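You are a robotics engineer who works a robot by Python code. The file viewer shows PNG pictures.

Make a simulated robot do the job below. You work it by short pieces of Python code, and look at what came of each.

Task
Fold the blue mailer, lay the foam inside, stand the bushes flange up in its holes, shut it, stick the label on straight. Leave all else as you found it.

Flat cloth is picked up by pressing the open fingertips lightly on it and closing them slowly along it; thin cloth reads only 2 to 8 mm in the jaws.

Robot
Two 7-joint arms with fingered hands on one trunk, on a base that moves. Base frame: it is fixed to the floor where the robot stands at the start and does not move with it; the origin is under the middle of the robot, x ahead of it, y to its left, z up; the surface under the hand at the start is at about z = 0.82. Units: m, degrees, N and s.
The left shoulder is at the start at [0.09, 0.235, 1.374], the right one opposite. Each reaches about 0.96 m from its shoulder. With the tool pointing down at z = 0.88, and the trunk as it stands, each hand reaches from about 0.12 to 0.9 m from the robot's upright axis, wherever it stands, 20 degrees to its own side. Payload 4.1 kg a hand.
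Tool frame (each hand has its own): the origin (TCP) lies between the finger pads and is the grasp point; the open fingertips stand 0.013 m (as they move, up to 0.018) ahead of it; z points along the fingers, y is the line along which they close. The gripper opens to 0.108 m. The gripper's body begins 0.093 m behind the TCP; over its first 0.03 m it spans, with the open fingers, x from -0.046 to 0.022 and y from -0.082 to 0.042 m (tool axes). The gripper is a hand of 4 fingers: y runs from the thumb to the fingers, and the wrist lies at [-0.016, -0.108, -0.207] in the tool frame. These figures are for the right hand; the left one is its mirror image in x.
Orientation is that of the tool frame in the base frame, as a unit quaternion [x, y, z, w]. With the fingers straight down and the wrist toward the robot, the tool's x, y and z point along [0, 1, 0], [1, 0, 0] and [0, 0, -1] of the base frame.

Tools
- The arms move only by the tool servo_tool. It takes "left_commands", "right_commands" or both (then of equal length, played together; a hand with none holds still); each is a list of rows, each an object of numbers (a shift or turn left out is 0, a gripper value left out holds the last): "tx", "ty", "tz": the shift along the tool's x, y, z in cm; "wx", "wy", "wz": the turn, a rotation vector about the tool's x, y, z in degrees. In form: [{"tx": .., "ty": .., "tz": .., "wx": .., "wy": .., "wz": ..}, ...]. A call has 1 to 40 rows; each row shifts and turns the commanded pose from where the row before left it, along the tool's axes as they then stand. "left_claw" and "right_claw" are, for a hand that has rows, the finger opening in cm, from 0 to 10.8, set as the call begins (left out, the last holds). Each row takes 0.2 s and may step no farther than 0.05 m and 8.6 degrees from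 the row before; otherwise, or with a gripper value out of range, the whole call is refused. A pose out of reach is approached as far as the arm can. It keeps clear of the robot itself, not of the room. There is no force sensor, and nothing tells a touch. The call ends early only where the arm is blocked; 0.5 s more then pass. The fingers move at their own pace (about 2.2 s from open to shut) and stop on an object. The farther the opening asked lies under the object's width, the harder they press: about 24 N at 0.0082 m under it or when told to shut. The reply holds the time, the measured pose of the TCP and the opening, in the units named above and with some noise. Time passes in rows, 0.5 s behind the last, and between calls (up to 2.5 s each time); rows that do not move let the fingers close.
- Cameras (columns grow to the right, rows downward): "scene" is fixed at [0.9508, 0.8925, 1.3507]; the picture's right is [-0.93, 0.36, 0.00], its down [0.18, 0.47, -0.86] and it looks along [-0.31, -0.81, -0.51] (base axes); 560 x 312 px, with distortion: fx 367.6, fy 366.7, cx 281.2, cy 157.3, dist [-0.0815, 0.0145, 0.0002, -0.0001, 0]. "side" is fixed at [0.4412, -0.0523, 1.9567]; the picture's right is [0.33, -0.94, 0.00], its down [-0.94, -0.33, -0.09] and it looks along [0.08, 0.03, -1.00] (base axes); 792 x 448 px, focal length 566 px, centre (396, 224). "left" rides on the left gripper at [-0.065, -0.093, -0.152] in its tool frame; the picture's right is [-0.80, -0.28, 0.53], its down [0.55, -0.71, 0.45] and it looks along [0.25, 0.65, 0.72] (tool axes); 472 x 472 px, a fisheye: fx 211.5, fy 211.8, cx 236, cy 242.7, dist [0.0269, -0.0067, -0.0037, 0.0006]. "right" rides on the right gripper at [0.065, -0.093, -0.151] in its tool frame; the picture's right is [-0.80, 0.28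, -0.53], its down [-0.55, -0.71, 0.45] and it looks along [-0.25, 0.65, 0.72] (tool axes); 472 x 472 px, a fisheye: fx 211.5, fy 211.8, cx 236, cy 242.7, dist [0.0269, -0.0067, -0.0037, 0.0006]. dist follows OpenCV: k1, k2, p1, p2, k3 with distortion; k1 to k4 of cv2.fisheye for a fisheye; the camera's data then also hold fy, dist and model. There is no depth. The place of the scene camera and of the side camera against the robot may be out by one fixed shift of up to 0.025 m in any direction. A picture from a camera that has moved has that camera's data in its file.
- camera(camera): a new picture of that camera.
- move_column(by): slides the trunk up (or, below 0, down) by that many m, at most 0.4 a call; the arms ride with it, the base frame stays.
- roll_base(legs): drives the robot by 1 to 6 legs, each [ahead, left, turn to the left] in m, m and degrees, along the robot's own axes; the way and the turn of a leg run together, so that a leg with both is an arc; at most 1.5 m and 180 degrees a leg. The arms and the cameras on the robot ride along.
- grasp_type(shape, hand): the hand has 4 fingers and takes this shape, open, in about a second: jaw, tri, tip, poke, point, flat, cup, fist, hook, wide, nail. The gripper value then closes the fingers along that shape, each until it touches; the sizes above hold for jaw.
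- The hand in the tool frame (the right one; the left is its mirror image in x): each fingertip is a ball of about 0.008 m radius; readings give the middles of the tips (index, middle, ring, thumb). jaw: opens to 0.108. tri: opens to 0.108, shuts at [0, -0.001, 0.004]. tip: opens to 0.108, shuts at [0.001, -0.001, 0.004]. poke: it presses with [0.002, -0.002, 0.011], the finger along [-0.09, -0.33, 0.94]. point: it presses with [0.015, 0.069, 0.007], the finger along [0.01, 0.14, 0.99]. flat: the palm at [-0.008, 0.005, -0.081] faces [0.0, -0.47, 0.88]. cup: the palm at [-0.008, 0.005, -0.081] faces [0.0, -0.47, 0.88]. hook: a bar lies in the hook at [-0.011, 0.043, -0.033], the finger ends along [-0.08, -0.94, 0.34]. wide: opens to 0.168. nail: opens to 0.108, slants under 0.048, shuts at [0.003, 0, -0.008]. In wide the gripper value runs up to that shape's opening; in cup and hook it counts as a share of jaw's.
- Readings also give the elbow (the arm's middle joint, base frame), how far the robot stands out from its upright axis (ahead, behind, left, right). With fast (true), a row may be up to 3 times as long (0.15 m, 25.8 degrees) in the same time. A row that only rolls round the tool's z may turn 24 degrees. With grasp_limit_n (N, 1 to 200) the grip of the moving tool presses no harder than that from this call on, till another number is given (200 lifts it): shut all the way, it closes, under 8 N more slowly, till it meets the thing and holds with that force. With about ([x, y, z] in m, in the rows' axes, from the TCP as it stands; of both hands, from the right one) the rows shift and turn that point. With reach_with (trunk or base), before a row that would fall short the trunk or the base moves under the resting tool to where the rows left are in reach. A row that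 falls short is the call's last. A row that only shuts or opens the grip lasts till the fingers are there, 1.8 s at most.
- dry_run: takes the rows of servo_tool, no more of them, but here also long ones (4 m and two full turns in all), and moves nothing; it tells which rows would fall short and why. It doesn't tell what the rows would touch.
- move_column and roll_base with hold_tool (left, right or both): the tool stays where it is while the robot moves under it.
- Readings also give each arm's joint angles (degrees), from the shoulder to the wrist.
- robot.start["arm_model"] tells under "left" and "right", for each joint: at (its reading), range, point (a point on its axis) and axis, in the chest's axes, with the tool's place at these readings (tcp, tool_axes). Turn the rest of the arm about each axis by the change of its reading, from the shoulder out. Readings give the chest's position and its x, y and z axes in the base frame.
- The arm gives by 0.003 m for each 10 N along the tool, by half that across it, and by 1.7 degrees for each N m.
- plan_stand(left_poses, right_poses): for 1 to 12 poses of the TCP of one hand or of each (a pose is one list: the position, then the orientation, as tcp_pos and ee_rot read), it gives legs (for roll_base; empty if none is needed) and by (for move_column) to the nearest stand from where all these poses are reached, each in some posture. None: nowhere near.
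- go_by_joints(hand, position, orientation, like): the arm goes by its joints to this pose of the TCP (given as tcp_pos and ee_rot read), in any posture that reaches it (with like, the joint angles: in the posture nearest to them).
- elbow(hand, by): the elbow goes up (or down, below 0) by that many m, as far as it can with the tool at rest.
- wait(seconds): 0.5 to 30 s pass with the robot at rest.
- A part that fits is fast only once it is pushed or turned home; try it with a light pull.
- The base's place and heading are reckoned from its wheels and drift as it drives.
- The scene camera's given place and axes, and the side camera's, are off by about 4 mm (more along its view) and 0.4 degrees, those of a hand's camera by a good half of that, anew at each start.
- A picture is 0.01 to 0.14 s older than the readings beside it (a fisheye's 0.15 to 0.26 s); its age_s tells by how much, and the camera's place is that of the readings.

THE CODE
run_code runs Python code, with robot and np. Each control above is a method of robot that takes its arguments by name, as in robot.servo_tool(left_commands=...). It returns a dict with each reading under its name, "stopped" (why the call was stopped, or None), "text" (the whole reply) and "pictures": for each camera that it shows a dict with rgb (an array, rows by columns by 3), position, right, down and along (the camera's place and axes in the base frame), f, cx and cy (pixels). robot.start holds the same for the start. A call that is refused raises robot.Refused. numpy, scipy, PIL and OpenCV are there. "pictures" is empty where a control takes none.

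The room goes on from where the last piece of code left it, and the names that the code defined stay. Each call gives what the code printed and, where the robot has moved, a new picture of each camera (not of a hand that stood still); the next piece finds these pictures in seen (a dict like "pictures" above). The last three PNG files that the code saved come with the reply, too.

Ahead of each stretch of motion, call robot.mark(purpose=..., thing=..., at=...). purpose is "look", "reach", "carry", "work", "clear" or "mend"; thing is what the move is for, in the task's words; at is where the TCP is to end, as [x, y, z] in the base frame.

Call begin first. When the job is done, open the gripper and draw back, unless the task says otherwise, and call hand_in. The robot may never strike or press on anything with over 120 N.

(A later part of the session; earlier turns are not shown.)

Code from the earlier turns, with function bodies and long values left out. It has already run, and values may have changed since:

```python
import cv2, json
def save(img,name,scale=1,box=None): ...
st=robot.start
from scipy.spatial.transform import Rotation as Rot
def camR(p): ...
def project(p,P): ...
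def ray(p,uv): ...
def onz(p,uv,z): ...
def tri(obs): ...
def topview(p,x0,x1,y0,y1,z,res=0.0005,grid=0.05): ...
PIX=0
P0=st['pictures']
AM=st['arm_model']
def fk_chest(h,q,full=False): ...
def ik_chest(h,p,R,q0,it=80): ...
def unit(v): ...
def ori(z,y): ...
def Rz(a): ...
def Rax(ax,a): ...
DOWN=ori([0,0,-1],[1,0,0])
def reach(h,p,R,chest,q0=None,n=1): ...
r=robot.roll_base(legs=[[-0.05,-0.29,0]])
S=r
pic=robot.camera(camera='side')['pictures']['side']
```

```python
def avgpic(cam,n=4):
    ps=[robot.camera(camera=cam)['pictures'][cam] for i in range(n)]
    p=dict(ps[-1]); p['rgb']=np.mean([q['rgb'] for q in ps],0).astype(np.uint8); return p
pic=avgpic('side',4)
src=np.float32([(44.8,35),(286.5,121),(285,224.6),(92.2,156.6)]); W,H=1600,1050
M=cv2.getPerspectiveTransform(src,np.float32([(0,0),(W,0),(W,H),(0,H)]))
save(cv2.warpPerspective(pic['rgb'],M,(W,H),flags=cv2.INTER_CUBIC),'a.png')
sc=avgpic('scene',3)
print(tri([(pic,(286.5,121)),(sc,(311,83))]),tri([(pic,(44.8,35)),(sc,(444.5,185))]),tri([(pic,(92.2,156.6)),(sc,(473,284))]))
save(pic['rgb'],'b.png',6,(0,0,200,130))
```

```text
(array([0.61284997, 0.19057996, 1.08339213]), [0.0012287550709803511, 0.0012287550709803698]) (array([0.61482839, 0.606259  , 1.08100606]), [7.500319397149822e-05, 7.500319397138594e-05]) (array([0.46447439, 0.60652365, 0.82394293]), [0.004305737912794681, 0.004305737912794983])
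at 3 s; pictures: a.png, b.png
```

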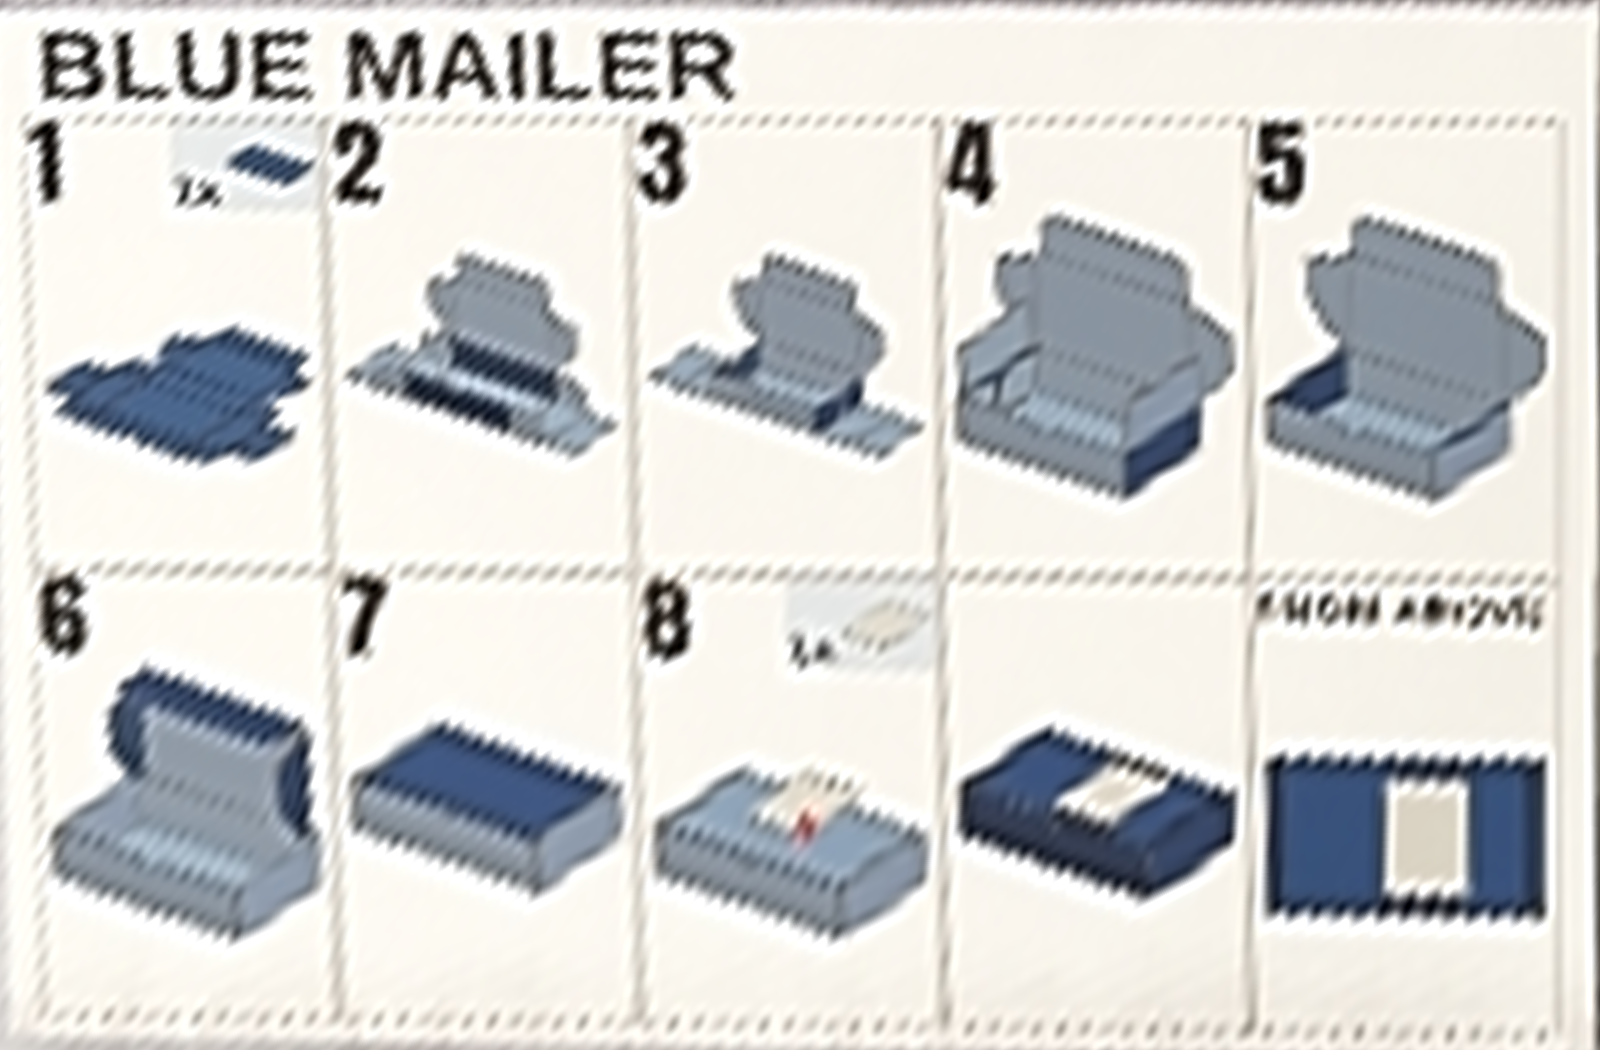

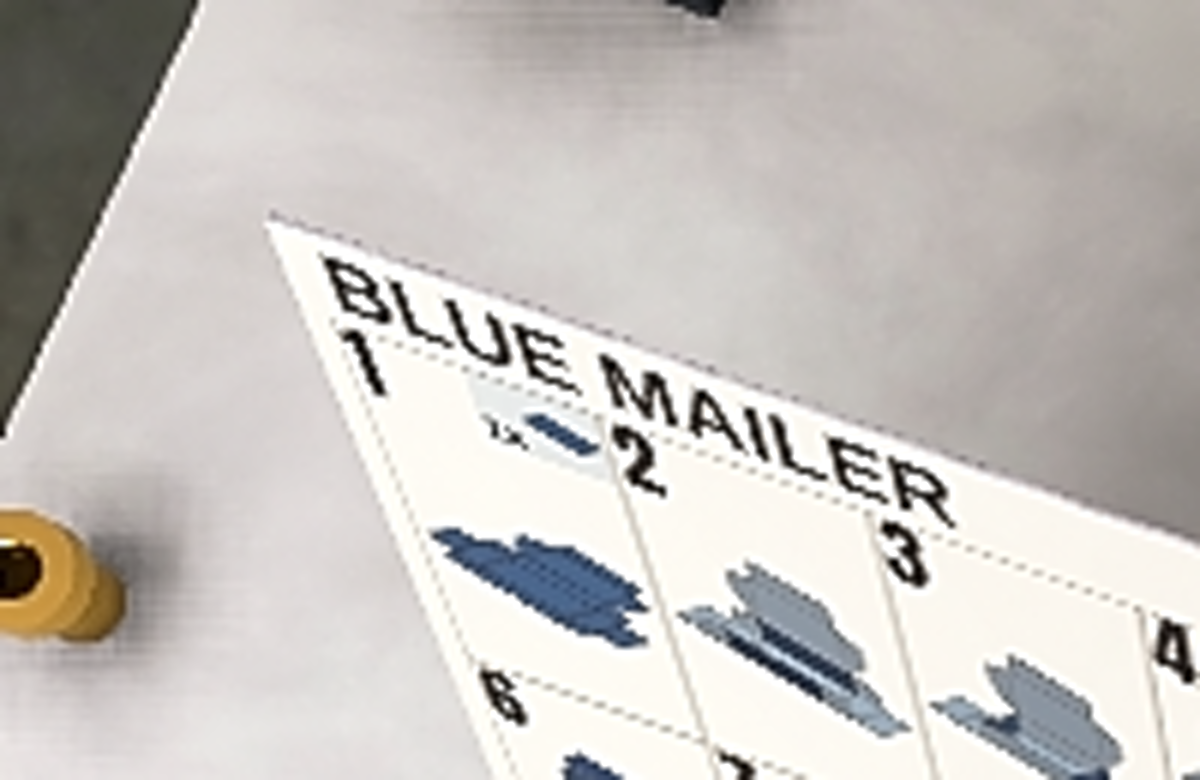

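```python
L1=avgpic('left',3); R1=avgpic('right',3); side1=pic; scene1=sc
save(topview(L1,0.35,0.92,-0.62,0.0,0.822,0.0005),'a.png')
save(topview(scene1,0.35,0.92,-0.62,0.0,0.822,0.0005),'b.png')
save(topview(R1,0.35,0.92,-0.62,0.0,0.822,0.0005),'c.png')
```

```text
at 3 s; pictures: a.png, b.png, c.png
```

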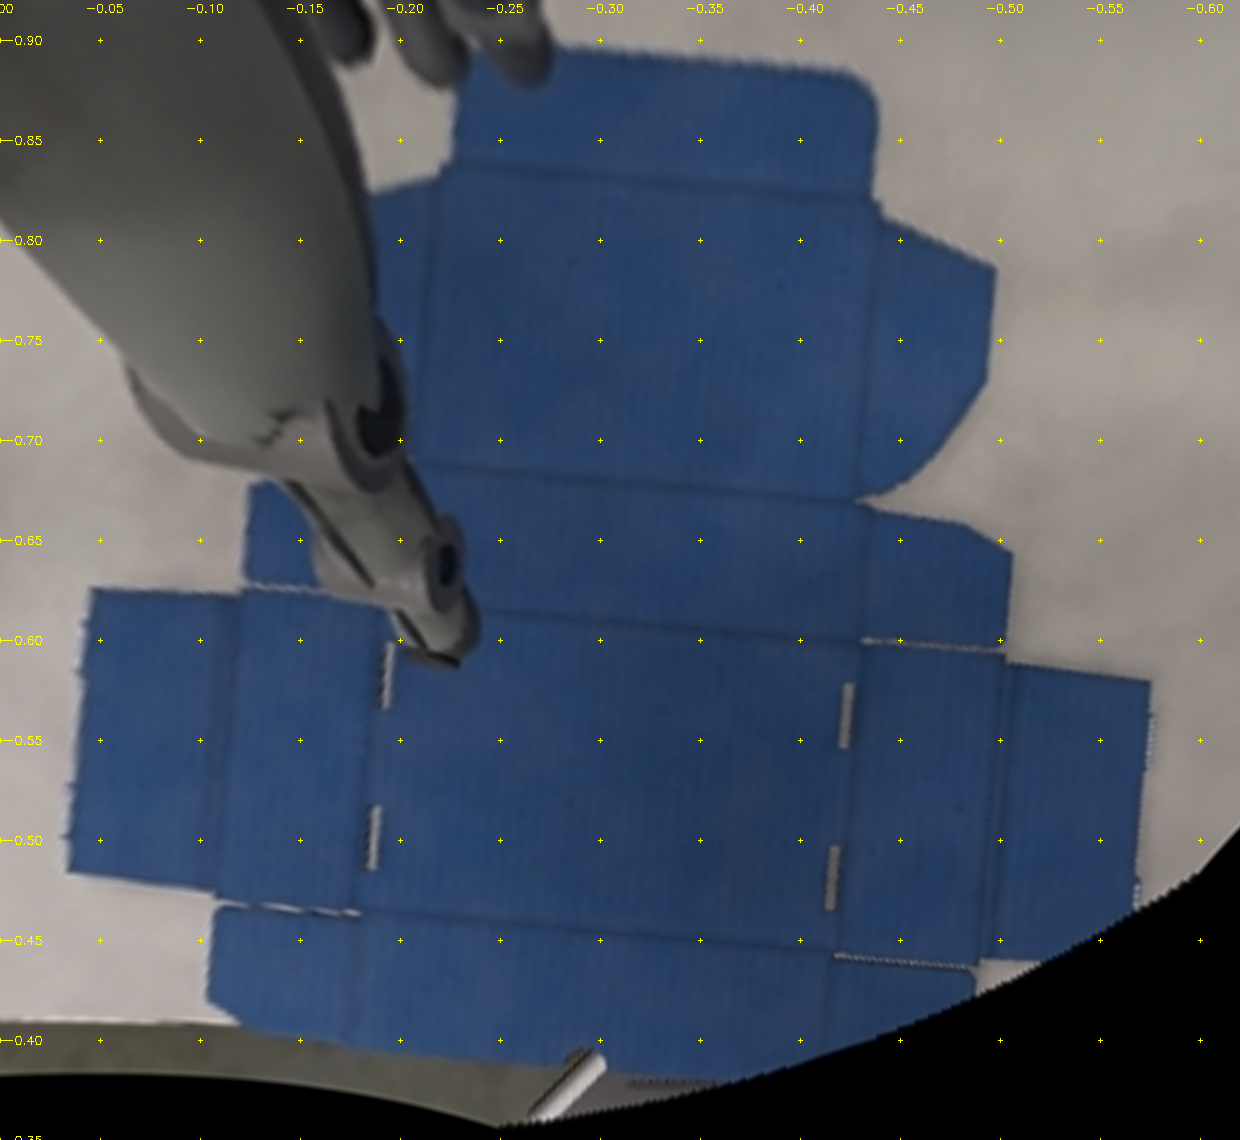

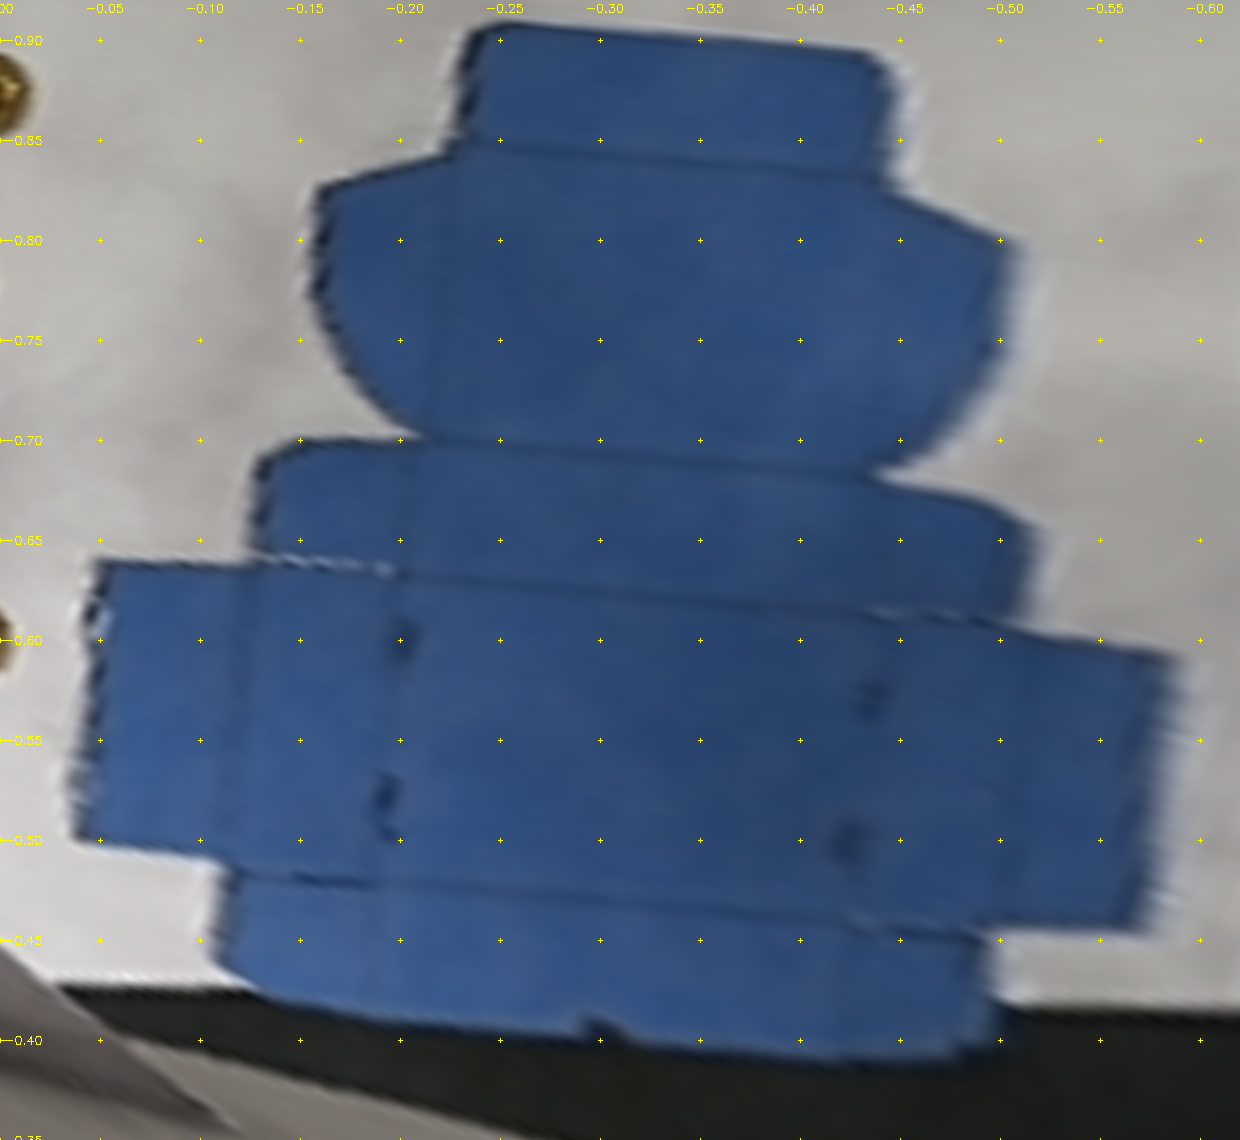

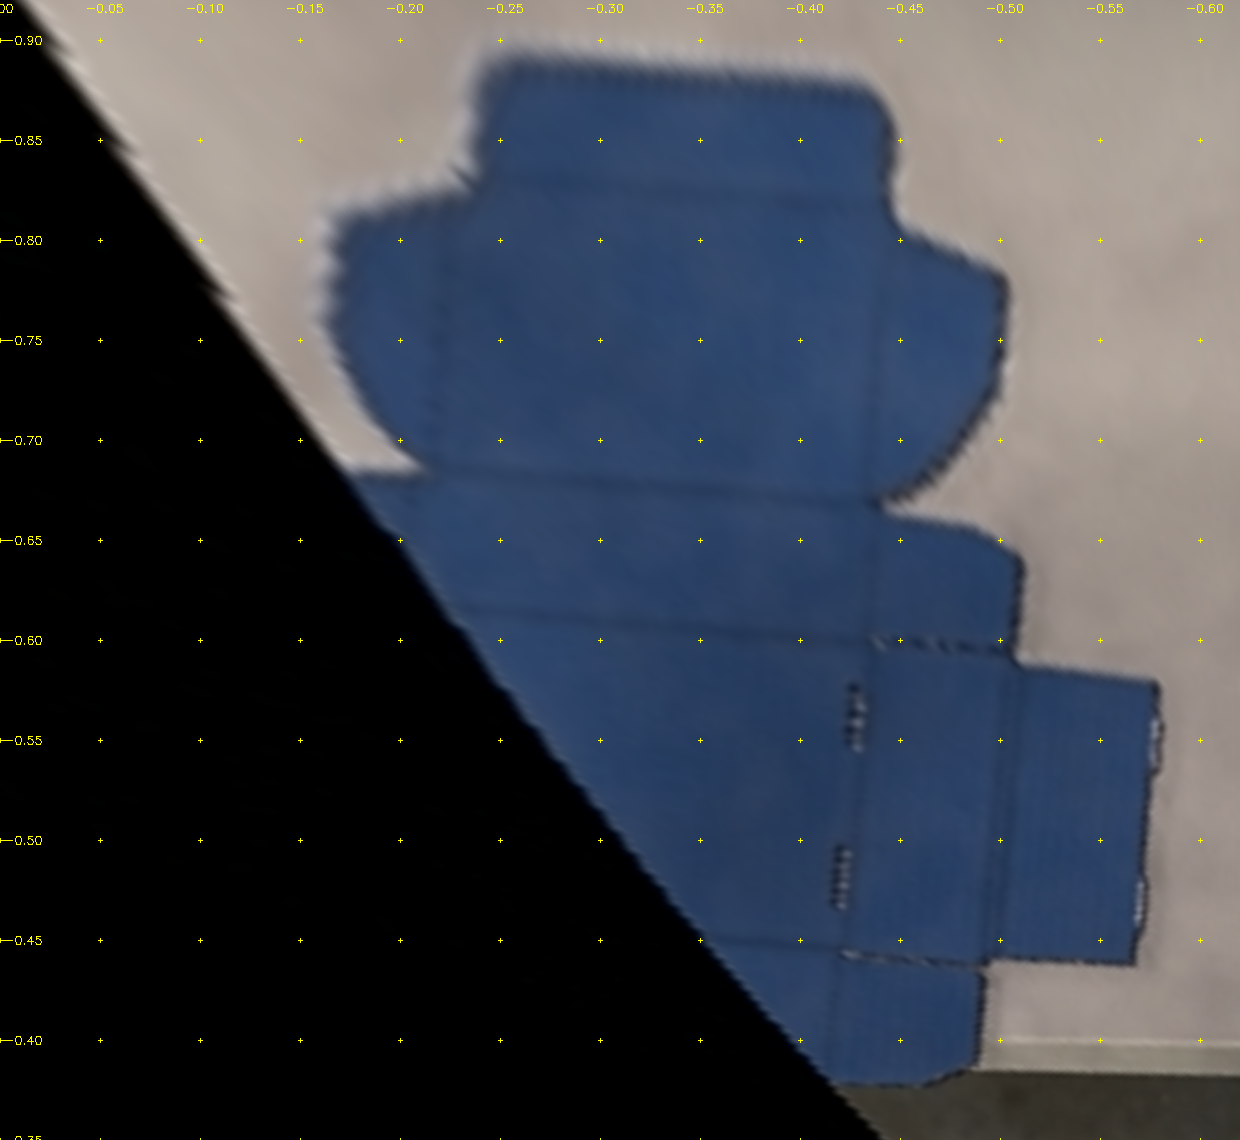

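```python
from scipy.optimize import least_squares
def r2uv(p,cr,x1,y1,res,z): return project(p,[x1-cr[1]*res,y1-cr[0]*res,z])
A0=(0.95,0.1,0.0006,0.82); A1=(0.92,0.0,0.0005,0.822)
OB=[('left',0,P0['left'],A0,dict(A=(220,781),B=(239,544),sLF=(474,751),sLB=(485,615),D=(993,272),E=(427,225))),
('right',0,P0['right'],A0,dict(B=(243,539),sLF=(476,745),sLB=(487,609),sRF=(859,779),sRB=(871,644),C=(1124,613),F=(1105,851),D=(993,270),E=(430,222))),
('side',0,P0['side'],A0,dict(A=(216,756),sLF=(466,728),sLB=(477,595),sRF=(841,762),sRB=(853,629),C=(1103,601),F=(1085,831),D=(976,263),E=(421,215))),
('left',1,L1,A1,dict(A=(67,871),B=(91,588),sLF=(373,838),sLB=(386,675),sRF=(832,877),sRB=(846,715),C=(1151,681),D=(996,268))),
('right',1,R1,A1,dict(C=(1159,681),F=(1135,964),sRF=(841,877),sRB=(856,716),D=(1008,275))),
('scene',0,scene1,A1,dict(A=(73,838),B=(96,561),C=(1180,658),F=(1145,932),D=(1018,243),E=(316,187)))]
names=['A','B','C','D','E','F','sLF','sLB','sRF','sRB']; cams=['left','right','side','scene']
def adj(p,c):
    R=camR(p); q=dict(p); R2=R@Rot.from_rotvec(c[3:]).as_matrix()
    q['position']=np.asarray(p['position'])+R@c[:3]; q['right'],q['down'],q['along']=R2.T; return q
x0=[]
for n in names:
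    for cam,k,p,A,d in OB:
        if n in d: x0+=[A[0]-d[n][1]*A[2],A[1]-d[n][0]*A[2]]; break
x0=np.r_[x0,0.822,np.zeros(24),np.zeros(3),np.zeros(3)]
def res(x):
    o=[]; z=x[20]; C=x[21:45].reshape(4,6); sh=x[45:48]; od=x[48:51]
    for cam,k,p,A,d in OB:
        q=adj(p,C[cams.index(cam)])
        if cam in('side','scene'): q['position']=q['position']+sh
        for n,cr in d.items():
            i=names.index(n); P=np.array([x[2*i],x[2*i+1],z])
            if cam in('left','right') and k==0: P=Rz(od[2])@P+[od[0],od[1],0]
            o+=list((project(q,P)-r2uv(p,cr,*A))/0.5)
    o+=list(C[:2,:3].ravel()/0.002)+list(C[:2,3:].ravel()/np.radians(0.2))+list(C[2:,:3].ravel()/0.004)+list(C[2:,3:].ravel()/np.radians(0.35))+list(sh/0.015)+list(od/[0.004,0.004,0.3])+[(z-0.822)/0.005]
    return np.array(o)
s=least_squares(res,x0); x=s.x
print('cost',s.cost,'z',x[20],'shift',x[45:48],'odo',x[48:51]); print(np.round(x[21:45].reshape(4,6)*[1e3,1e3,1e3,57.3,57.3,57.3],2))
print('z sd',np.sqrt(np.linalg.inv(s.jac.T@s.jac)[20,20]))
PT={n:x[2*i:2*i+2] for i,n in enumerate(names)}; print(PT)
CAL={c:x[21:45].reshape(4,6)[i].copy() for i,c in enumerate(cams)}; SH=x[45:48].copy(); ZT=x[20]
def cal(cam,p):
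    q=adj(p,CAL[cam])
    if cam in('side','scene'): q['position']=q['position']+SH
    return q
c0=np.mean([PT[k] for k in('sLF','sLB','sRF','sRB')],0); d=(PT['A']+PT['B']-PT['C']-PT['F']); yaw=np.degrees(np.arctan2(-d[0],d[1]))
print('centre',c0,'yaw',yaw)
def boxview(p,c,yaw,v0,v1,u0,u1,z,res=0.0005,grid=0.02):
    q=dict(p); R=Rz(-yaw); q['position']=R@(np.asarray(p['position'])-[c[0],c[1],0])
    for k in('right','down','along'): q[k]=R@p[k]
    return topview(q,v0,v1,u0,u1,z,res,grid)
save(boxview(cal('left',L1),c0,yaw,-0.17,0.38,-0.29,0.29,ZT,0.0004),'a.png')
save(boxview(cal('side',P0['side']),c0,yaw,-0.17,0.38,-0.29,0.29,ZT,0.0004),'b.png')
```

```text
cost 9.495271674138694 z 0.8225245368857055 shift [-0.01014967 -0.00337755  0.01347483] odo [-0.00177978  0.00180051  0.2400337 ]
[[ 1.4  -0.13  1.03  0.01  0.1  -0.06]
 [-0.25 -0.9  -1.16  0.09 -0.11 -0.08]
 [ 0.67  1.33 -1.57 -0.1   0.17 -0.01]
 [-0.1   0.92 -0.6  -0.53  0.26 -0.03]]
z sd 0.0020043149538997067
{'A': array([ 0.48474889, -0.03799519]), 'B': array([ 0.62508356, -0.04999761]), 'C': array([ 0.57941469, -0.57643522]), 'D': array([ 0.78458163, -0.49910532]), 'E': array([ 0.81328322, -0.16220633]), 'F': array([ 0.43848766, -0.56504063]), 'sLF': array([ 0.50160432, -0.18922608]), 'sLB': array([ 0.58243871, -0.19597297]), 'sRF': array([ 0.48147728, -0.41752423]), 'sRB': array([ 0.56217921, -0.42465662])}
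centre [ 0.53192488 -0.30684498] yaw -4.98716871510035
at 3 s; pictures: a.png, b.png
```

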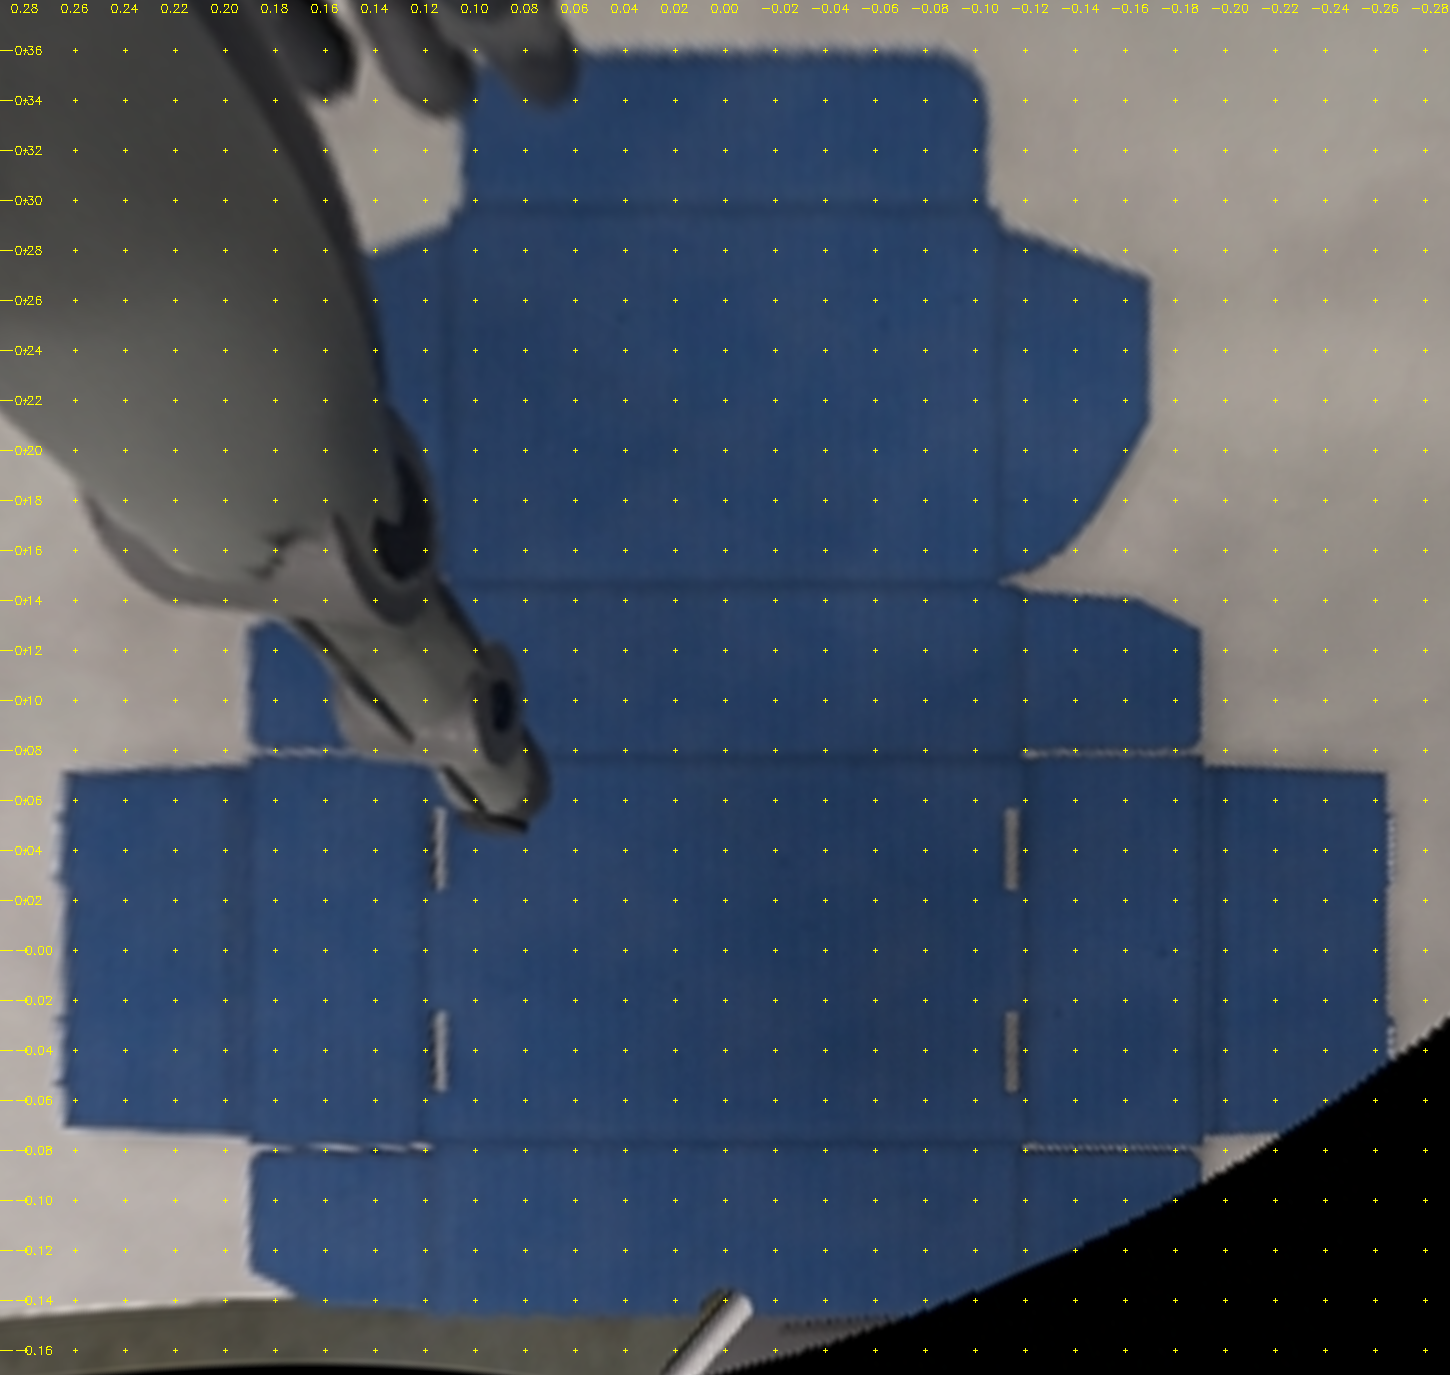

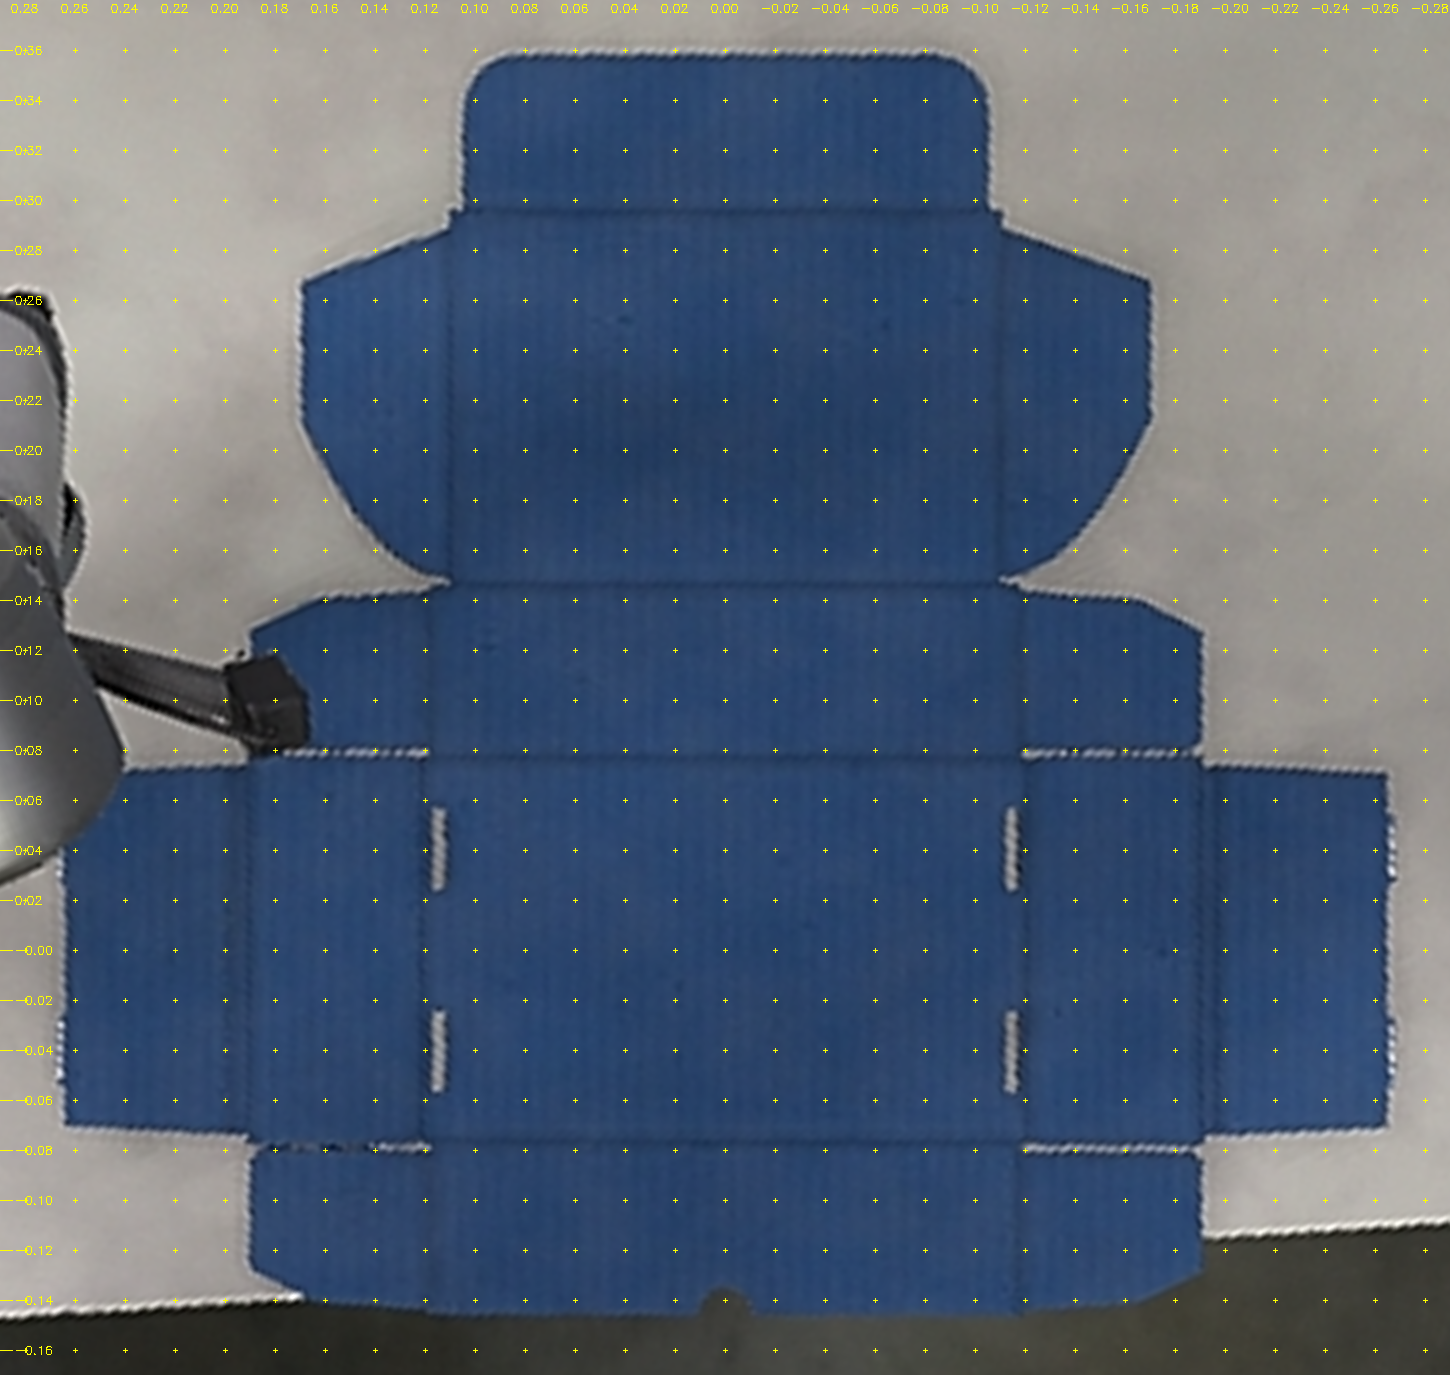

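```python
def planeview(p,O,ex,ey,a0,a1,b0,b1,res=0.0005,grid=0.02):
    # picture right = ex, up = ey
    O=np.array(O,float); ex=np.array(ex,float); ey=np.array(ey,float)
    A,B=np.meshgrid(np.arange(a0,a1,res),np.arange(b1,b0,-res))
    uv=project(p,O+A[...,None]*ex+B[...,None]*ey).astype(np.float32)
    im=cv2.remap(p['rgb'],uv[...,0],uv[...,1],cv2.INTER_CUBIC)
    if grid:
        for g in np.arange(np.ceil(b0/grid)*grid,b1,grid):
            r=int(round((b1-g)/res)); cv2.putText(im,'%.2f'%g,(2,r+4),0,0.35,(255,255,0),1)
            for h in np.arange(np.ceil(a0/grid)*grid,a1,grid):
                cv2.drawMarker(im,(int(round((h-a0)/res)),r),(255,255,0),cv2.MARKER_CROSS,5,1)
        for h in np.arange(np.ceil(a0/grid)*grid,a1,grid):
            cv2.putText(im,'%.0f'%(h*100),(int(round((h-a0)/res))-8,12),0,0.35,(255,255,0),1)
    return im
sc0=cal('scene',P0['scene'])
save(planeview(sc0,[0.6739,-0.036,1.0337],[1,0,0],[0,0,1],-0.2,0.12,-0.04,0.26,0.0004),'a.png')
save(P0['left']['rgb'],'b.png',2.5)
def pose(S,h): return np.array(S[h+'_tcp_pos']),Rot.from_quat(S[h+'_ee_rot']).as_matrix()
def pitch(a): return Rax([0,-1,0],a)
def interp(a,b,t):
    return a[0]+(b[0]-a[0])*t, Rot.from_rotvec(Rot.from_matrix(b[1]@a[1].T).as_rotvec()*t).as_matrix()@a[1]
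def simpath(h,wps,S,q0=None,verbose=True,chest=None):
    q=np.array(S[h+'_joint angles'] if q0 is None else q0,float); ch=np.array(S['chest position'] if chest is None else chest); CR=np.array(S['chest axes']).T
    T,A=fk_chest(h,q); a=(CR@T+ch,CR@A)
    for w in wps:
        b=(np.array(w[0],float),w[1]); worst=0
        for t in np.linspace(0,1,12)[1:]:
            p,R=interp(a,b,t); q,e=ik_chest(h,CR.T@(p-ch),CR.T@R,q); worst=max(worst,e)
        a=b; pts=fk_chest(h,q,True)[2]@CR.T+ch
        if verbose: print(h,np.round(b[0],3),np.round(q),'err %.4f'%worst,'elbow',np.round(pts[3],2),'wrist',np.round(pts[5],2))
    return q
print('L pitch 70'); simpath('left',[([0.36,-0.33,0.86],pitch(70)@DOWN),([0.39,-0.33,0.83],pitch(70)@DOWN),([0.54,-0.28,0.83],Rz(-90)@DOWN),([0.54,-0.28,0.83],Rz(0)@DOWN),([0.54,-0.28,0.83],Rz(45)@DOWN)],S)
print('L flat'); simpath('left',[([0.30,-0.33,0.76],pitch(28)@DOWN),([0.30,-0.33,0.82],pitch(28)@DOWN),([0.54,-0.28,0.83],Rz(-90)@DOWN)],S)
print('R'); simpath('right',[([0.62,-0.58,0.83],Rz(90)@DOWN),([0.62,-0.48,0.83],Rz(90)@DOWN),([0.3,-0.4,0.76],pitch(28)@DOWN)],S)
```

```text
L pitch 70
left [ 0.36 -0.33  0.86] [  74.  -19. -143.   79. -160.  111.  -22.] err 0.1343 elbow [ 0.32 -0.26  1.2 ] wrist [ 0.21 -0.33  0.89]
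left [ 0.39 -0.33  0.83] [  71.  -19. -143.   74. -160.  111.  -24.] err 0.1324 elbow [ 0.31 -0.26  1.19] wrist [ 0.22 -0.34  0.88]
left [ 0.54 -0.28  0.83] [  89.   12. -142.   61. -145.  -28. -118.] err 0.1445 elbow [ 0.42 -0.1   1.34] wrist [ 0.56 -0.17  1.04]
left [ 0.54 -0.28  0.83] [  59.   26.  -84.   84. -155.   65.  -91.] err 0.0001 elbow [0.37 0.03 1.19] wrist [ 0.43 -0.26  1.04]
left [ 0.54 -0.28  0.83] [  56.   14.  -74.   71. -155.   93.  -65.] err 0.0003 elbow [ 0.36 -0.05  1.16] wrist [ 0.45 -0.35  1.04]
L flat
left [ 0.3  -0.33  0.76] [  64.  -17. -140.   87. -160.  106.  -23.] err 0.0003 elbow [ 0.3  -0.24  1.16] wrist [ 0.11 -0.31  0.89]
left [ 0.3  -0.33  0.82] [  73.  -17. -135.   98. -155.  111.  -21.] err 0.0001 elbow [ 0.32 -0.25  1.2 ] wrist [ 0.11 -0.31  0.95]
left [ 0.54 -0.28  0.83] [  89.   11. -143.   61. -143.  -29. -119.] err 0.0862 elbow [ 0.42 -0.11  1.34] wrist [ 0.56 -0.17  1.04]
R
right [ 0.62 -0.58  0.83] [ 54.  36. -87.  25. -35.  65.  64.] err 0.0002 elbow [ 0.34 -0.68  1.19] wrist [ 0.64 -0.69  1.04]
right [ 0.62 -0.48  0.83] [ 56.  33. -89.  35. -38.  55.  74.] err 0.0001 elbow [ 0.35 -0.66  1.19] wrist [ 0.64 -0.59  1.04]
right [ 0.3  -0.4   0.76] [  9.  34. -92.  94. -59. -78. 117.] err 0.0001 elbow [ 0.08 -0.72  1.03] wrist [ 0.11 -0.42  0.89]
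at 3 s; pictures: a.png, b.png
```

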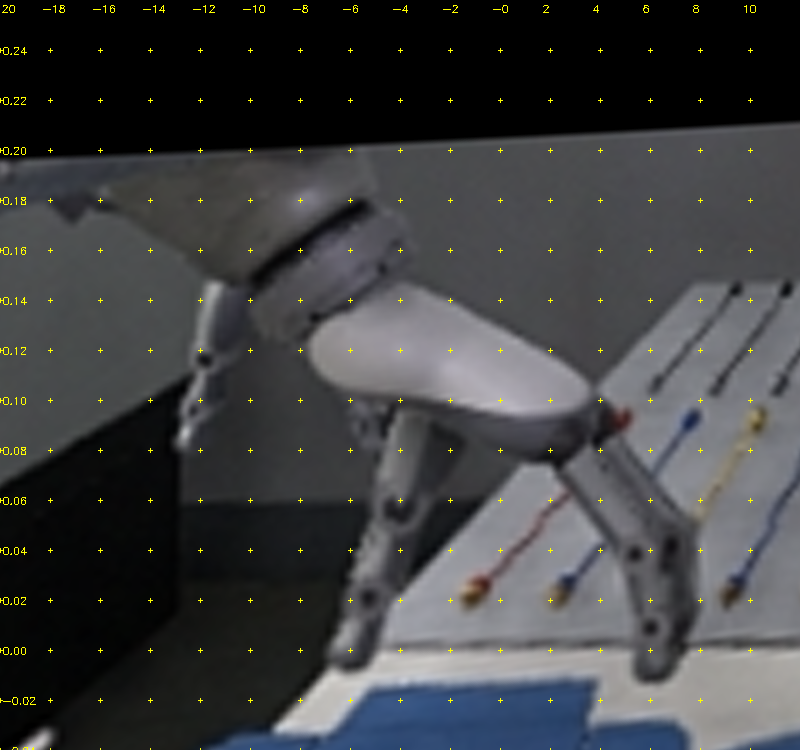

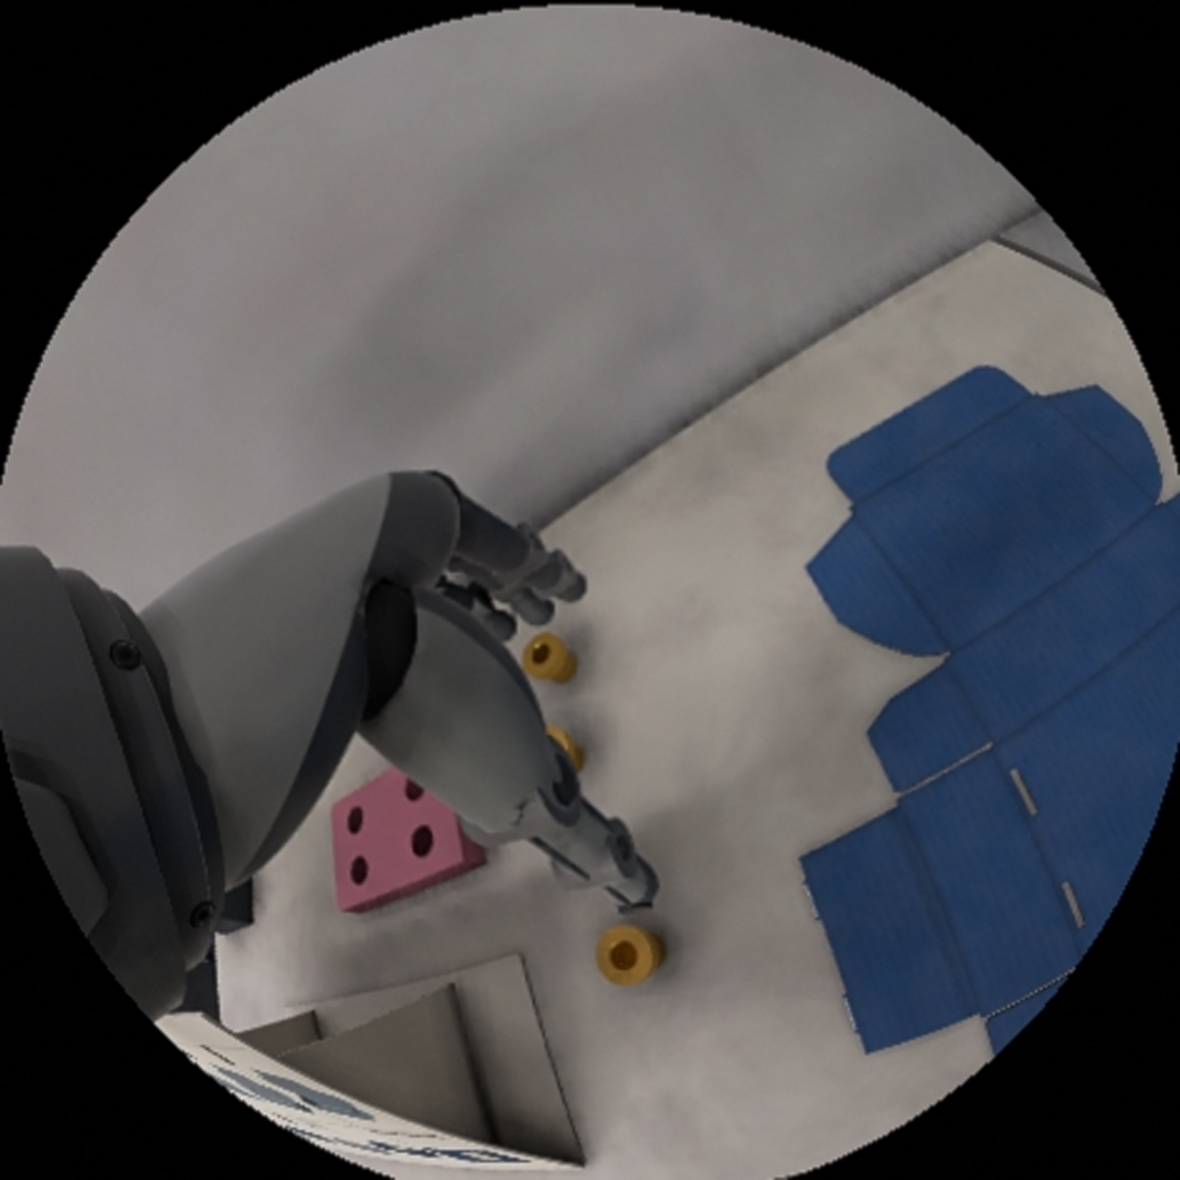

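```python
CMD={h:pose(S,h) for h in('left','right')}
def ang(Ra,Rb): return np.degrees(np.linalg.norm(Rot.from_matrix(Rb@Ra.T).as_rotvec()))
def path(h,wps,start=None,blend=True):
    """wps: (p,R[,step m[,step deg]]); returns one pose per row"""
    a=CMD[h] if start is None else start; knots=[a]; ts=[0.]
    for w in wps:
        b=(np.array(w[0],float),w[1] if w[1] is not None else knots[-1][1]); stp=w[2] if len(w)>2 else 0.04; sd=w[3] if len(w)>3 else 7.5
        ts.append(ts[-1]+max(np.linalg.norm(b[0]-knots[-1][0])/stp,ang(knots[-1][1],b[1])/sd,1e-6)); knots.append(b)
    n=max(1,int(np.ceil(ts[-1]-1e-6))); out=[]
    for t in np.linspace(0,ts[-1],n+1)[1:]:
        i=min(max(np.searchsorted(ts,t),1),len(ts)-1); out.append(interp(knots[i-1],knots[i],(t-ts[i-1])/(ts[i]-ts[i-1])))
    return out
def torows(a,ps):
    rows=[]
    for b in ps:
        t=a[1].T@(b[0]-a[0])*100; w=np.degrees(Rot.from_matrix(a[1].T@b[1]).as_rotvec())
        rows.append({k:round(float(v),4) for k,v in zip(('tx','ty','tz','wx','wy','wz'),np.r_[t,w])}); a=b
    return rows
def stretch(h,ps,n):
    ks=[CMD[h]]+ps; out=[]
    for t in np.linspace(0,len(ps),n+1)[1:]:
        i=min(int(np.floor(t)),len(ps)-1); out.append(interp(ks[i],ks[i+1],t-i))
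    return out
def rep(hs=('left','right')):
    for h in hs:
        p,R=pose(S,h); print(h,'tcp',p,'err mm',np.round((p-CMD[h][0])*1e3,1),'deg %.1f'%ang(R,CMD[h][1]),'gap',S[h+'_finger_gap'],'q',np.round(S[h+'_joint angles']).astype(int).tolist(),'elbow',np.round(S[h+'_elbow'],2))
    if S.get('stopped'): print('STOPPED',S['stopped'])
def run(L=None,R=None,lc=None,rc=None,dry=False,quiet=False,**kw):
    global S
    n=max(len(L or []),len(R or [])); P={}
    for h,ps in(('left',L),('right',R)):
        if ps: P[h]=ps+[ps[-1]]*(n-len(ps))
    if dry:
        k=max(1,int(np.ceil(n/40)))
        d=robot.dry_run(**{h+'_commands':torows(CMD[h],(ps[k-1::k]+([ps[-1]] if n%k else []))[:40]) for h,ps in P.items()}); print(d['text']); return d
    for i in range(0,n,40):
        a={h+'_commands':torows(CMD[h],ps[i:i+40]) for h,ps in P.items()}
        if lc is not None and L: a['left_claw']=lc
        if rc is not None and R: a['right_claw']=rc
        S=robot.servo_tool(**a,**kw)
        for h,ps in P.items(): CMD[h]=ps[i:i+40][-1]
        if S.get('stopped'):
            print(S['text']); break
    if not quiet: rep(tuple(P))
    return S
def shape(h,s):
    global S
    S=robot.grasp_type(shape=s,hand=h); print(h,s,S[h+'_finger_gap'],S[h+'_fingertips'])
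BOX=dict(c=np.array([c0[0],c0[1],0.8225]),yaw=yaw)
def B(v,u,z=0): return BOX['c']+Rz(BOX['yaw'])@np.array([v,u,z],float)
def BR(yw=0,pt=0,rl=0): return Rz(BOX['yaw']+yw)@pitch(pt)@Rax([1,0,0],rl)@DOWN
def toB(p): return Rz(-BOX['yaw'])@(np.array(p)-BOX['c'])
robot.mark(purpose="reach",thing="blue mailer",at=[0.30,-0.38,0.77])
shape('right','flat')
```

```text
right flat 0.0001 [[0.0122, 0.0983, -0.0192], [-0.011, 0.1096, -0.017], [-0.0347, 0.1026, -0.022], [0.0127, 0.0492, -0.0253]]
at 4 s; pictures: scene, right, side
```

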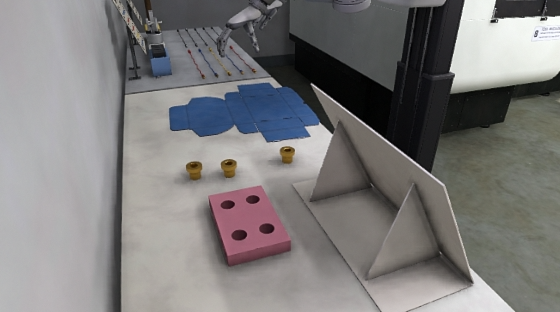

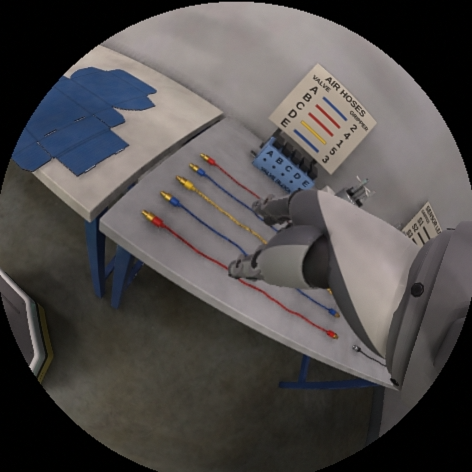

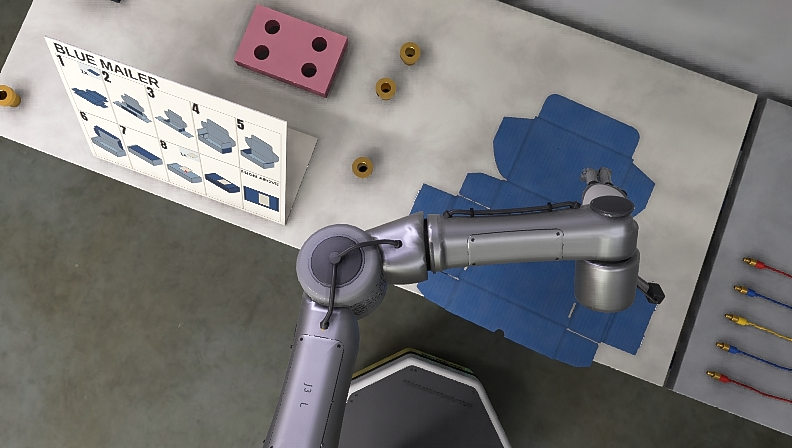

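```python
ch=np.array(S['chest position'])
pL=B(-0.005,0.02,0.2); RL=BR(-90)
for q0 in ([71,42,-124,87,-2,14,63],[40,40,-70,90,-20,10,100],[50,40,-90,80,10,20,60]):
    q,e=ik_chest('left',pL-ch,RL,q0); print(np.round(q),e,np.round(fk_chest('left',q,True)[2][3]+ch,2))
    qa=np.array(S['left_joint angles'])
    print(np.round([fk_chest('left',qa+(q-qa)*t)[0]+ch for t in np.linspace(0,1,6)],2).tolist())
FM=np.array([-0.011,0.1096,-0.017])
def tip(p,R,off,*a): return (np.array(p)-R@off,R)+a
def fw(th,r,u=-0.08,n=0.0095):
    t=np.radians(th); return B(-0.0765-r*np.cos(t)-n*np.sin(t),u,r*np.sin(t)-n*np.cos(t))
ch2=ch-[0,0,0.1]
simpath('right',[tip([0.35,-0.62,0.88],BR(15,25),FM),tip(B(-0.165,-0.08,-0.02),BR(20,40),FM),tip(fw(0,0.061),BR(20,40),FM),tip(fw(125,0.05),BR(20,22),FM),(B(0.2,-0.18,0.01),BR(60)),(B(0.2,-0.18,0.01),BR(90))],S,chest=ch2)
```

```text
[  98.   37. -130.   92.    3.   22.   77.] 0.0002078019862046323 [0.41 0.03 1.45]
[[0.62, -0.33, 1.04], [0.52, -0.39, 1.02], [0.47, -0.41, 1.03], [0.46, -0.39, 1.03], [0.49, -0.35, 1.03], [0.53, -0.29, 1.02]]
[  86.   41. -110.   84.  -36.   32.  106.] 3.737646377838603e-06 [0.4  0.07 1.38]
[[0.62, -0.33, 1.04], [0.57, -0.37, 1.03], [0.55, -0.38, 1.03], [0.54, -0.35, 1.02], [0.53, -0.31, 1.02], [0.53, -0.29, 1.02]]
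[  97.   38. -129.   91.   -1.   23.   80.] 3.2324317052585757e-06 [0.41 0.04 1.44]
[[0.62, -0.33, 1.04], [0.53, -0.39, 1.02], [0.48, -0.41, 1.03], [0.47, -0.39, 1.03], [0.49, -0.34, 1.03], [0.53, -0.29, 1.02]]
right [ 0.257 -0.625  0.818] [-33.  70. -38. 123. -73. -34. 121.] err 0.0001 elbow [-0.11 -0.88  1.14] wrist [ 0.08 -0.67  0.96]
right [ 0.287 -0.38   0.719] [-17.  32. -57.  98. -99. -41. 118.] err 0.0000 elbow [-0.08 -0.71  0.93] wrist [ 0.08 -0.45  0.81]
right [ 0.315 -0.383  0.73 ] [-15.  32. -55.  99. -96. -38. 115.] err 0.0000 elbow [-0.07 -0.71  0.93] wrist [ 0.11 -0.45  0.82]
right [ 0.375 -0.396  0.812] [ -5.  33. -57. 124. -35. -56.  60.] err 0.0000 elbow [ 0.   -0.72  0.93] wrist [ 0.21 -0.46  0.96]
right [ 0.716 -0.504  0.832] [ 66.  42. -80.  65. 104. -36. -32.] err 0.0001 elbow [ 0.37 -0.7   1.18] wrist [ 0.67 -0.6   1.04]
right [ 0.716 -0.504  0.832] [ 69.  23. -59.  21. 112. -72. -87.] err 0.0003 elbow [ 0.4  -0.58  1.16] wrist [ 0.72 -0.61  1.04]
at 4 s; pictures: none, as the robot has not moved
```

```python
def sync(hs=('left','right')):
    for h in hs: CMD[h]=pose(S,h)
def quat(R): return Rot.from_matrix(R).as_quat().tolist()
robot.mark(purpose="reach",thing="blue mailer",at=B(-0.005,0.02,0.01).tolist())
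S=robot.go_by_joints(hand='left',position=pL.tolist(),orientation=quat(RL),like=[80,41,-100,84,-40,32,106])
print(S['stopped'],S['left_tcp_pos'],S['left_joint angles'])
S=robot.move_column(by=-0.10); sync()
Lp=path('left',[(B(-0.005,0.02,0.03),RL,0.015),(B(-0.005,0.02,0.0095),RL,0.005)])
Rp=path('right',[tip([0.35,-0.62,0.88],BR(15,25),FM,0.04),tip(B(-0.175,-0.08,-0.018),BR(20,40),FM,0.035)])
print(len(Lp),len(Rp))
d=run(Lp,Rp,dry=True)
```

```text
None [0.5284, -0.2875, 1.0221] [83.5, 42.5, -105.5, 84.5, -41.7, 33.4, 110.0]
9 14
every row is in reach
left fingertips at the last pose, as now bent (base frame): [[0.514, -0.347, 0.827], [0.533, -0.35, 0.827], [0.551, -0.351, 0.831], [0.541, -0.227, 0.829]]
right fingertips at the last pose, as now bent (base frame): [[0.333, -0.352, 0.805], [0.35, -0.373, 0.813], [0.346, -0.399, 0.81], [0.292, -0.361, 0.78]]
at 10 s; pictures: scene, right, left, side
```

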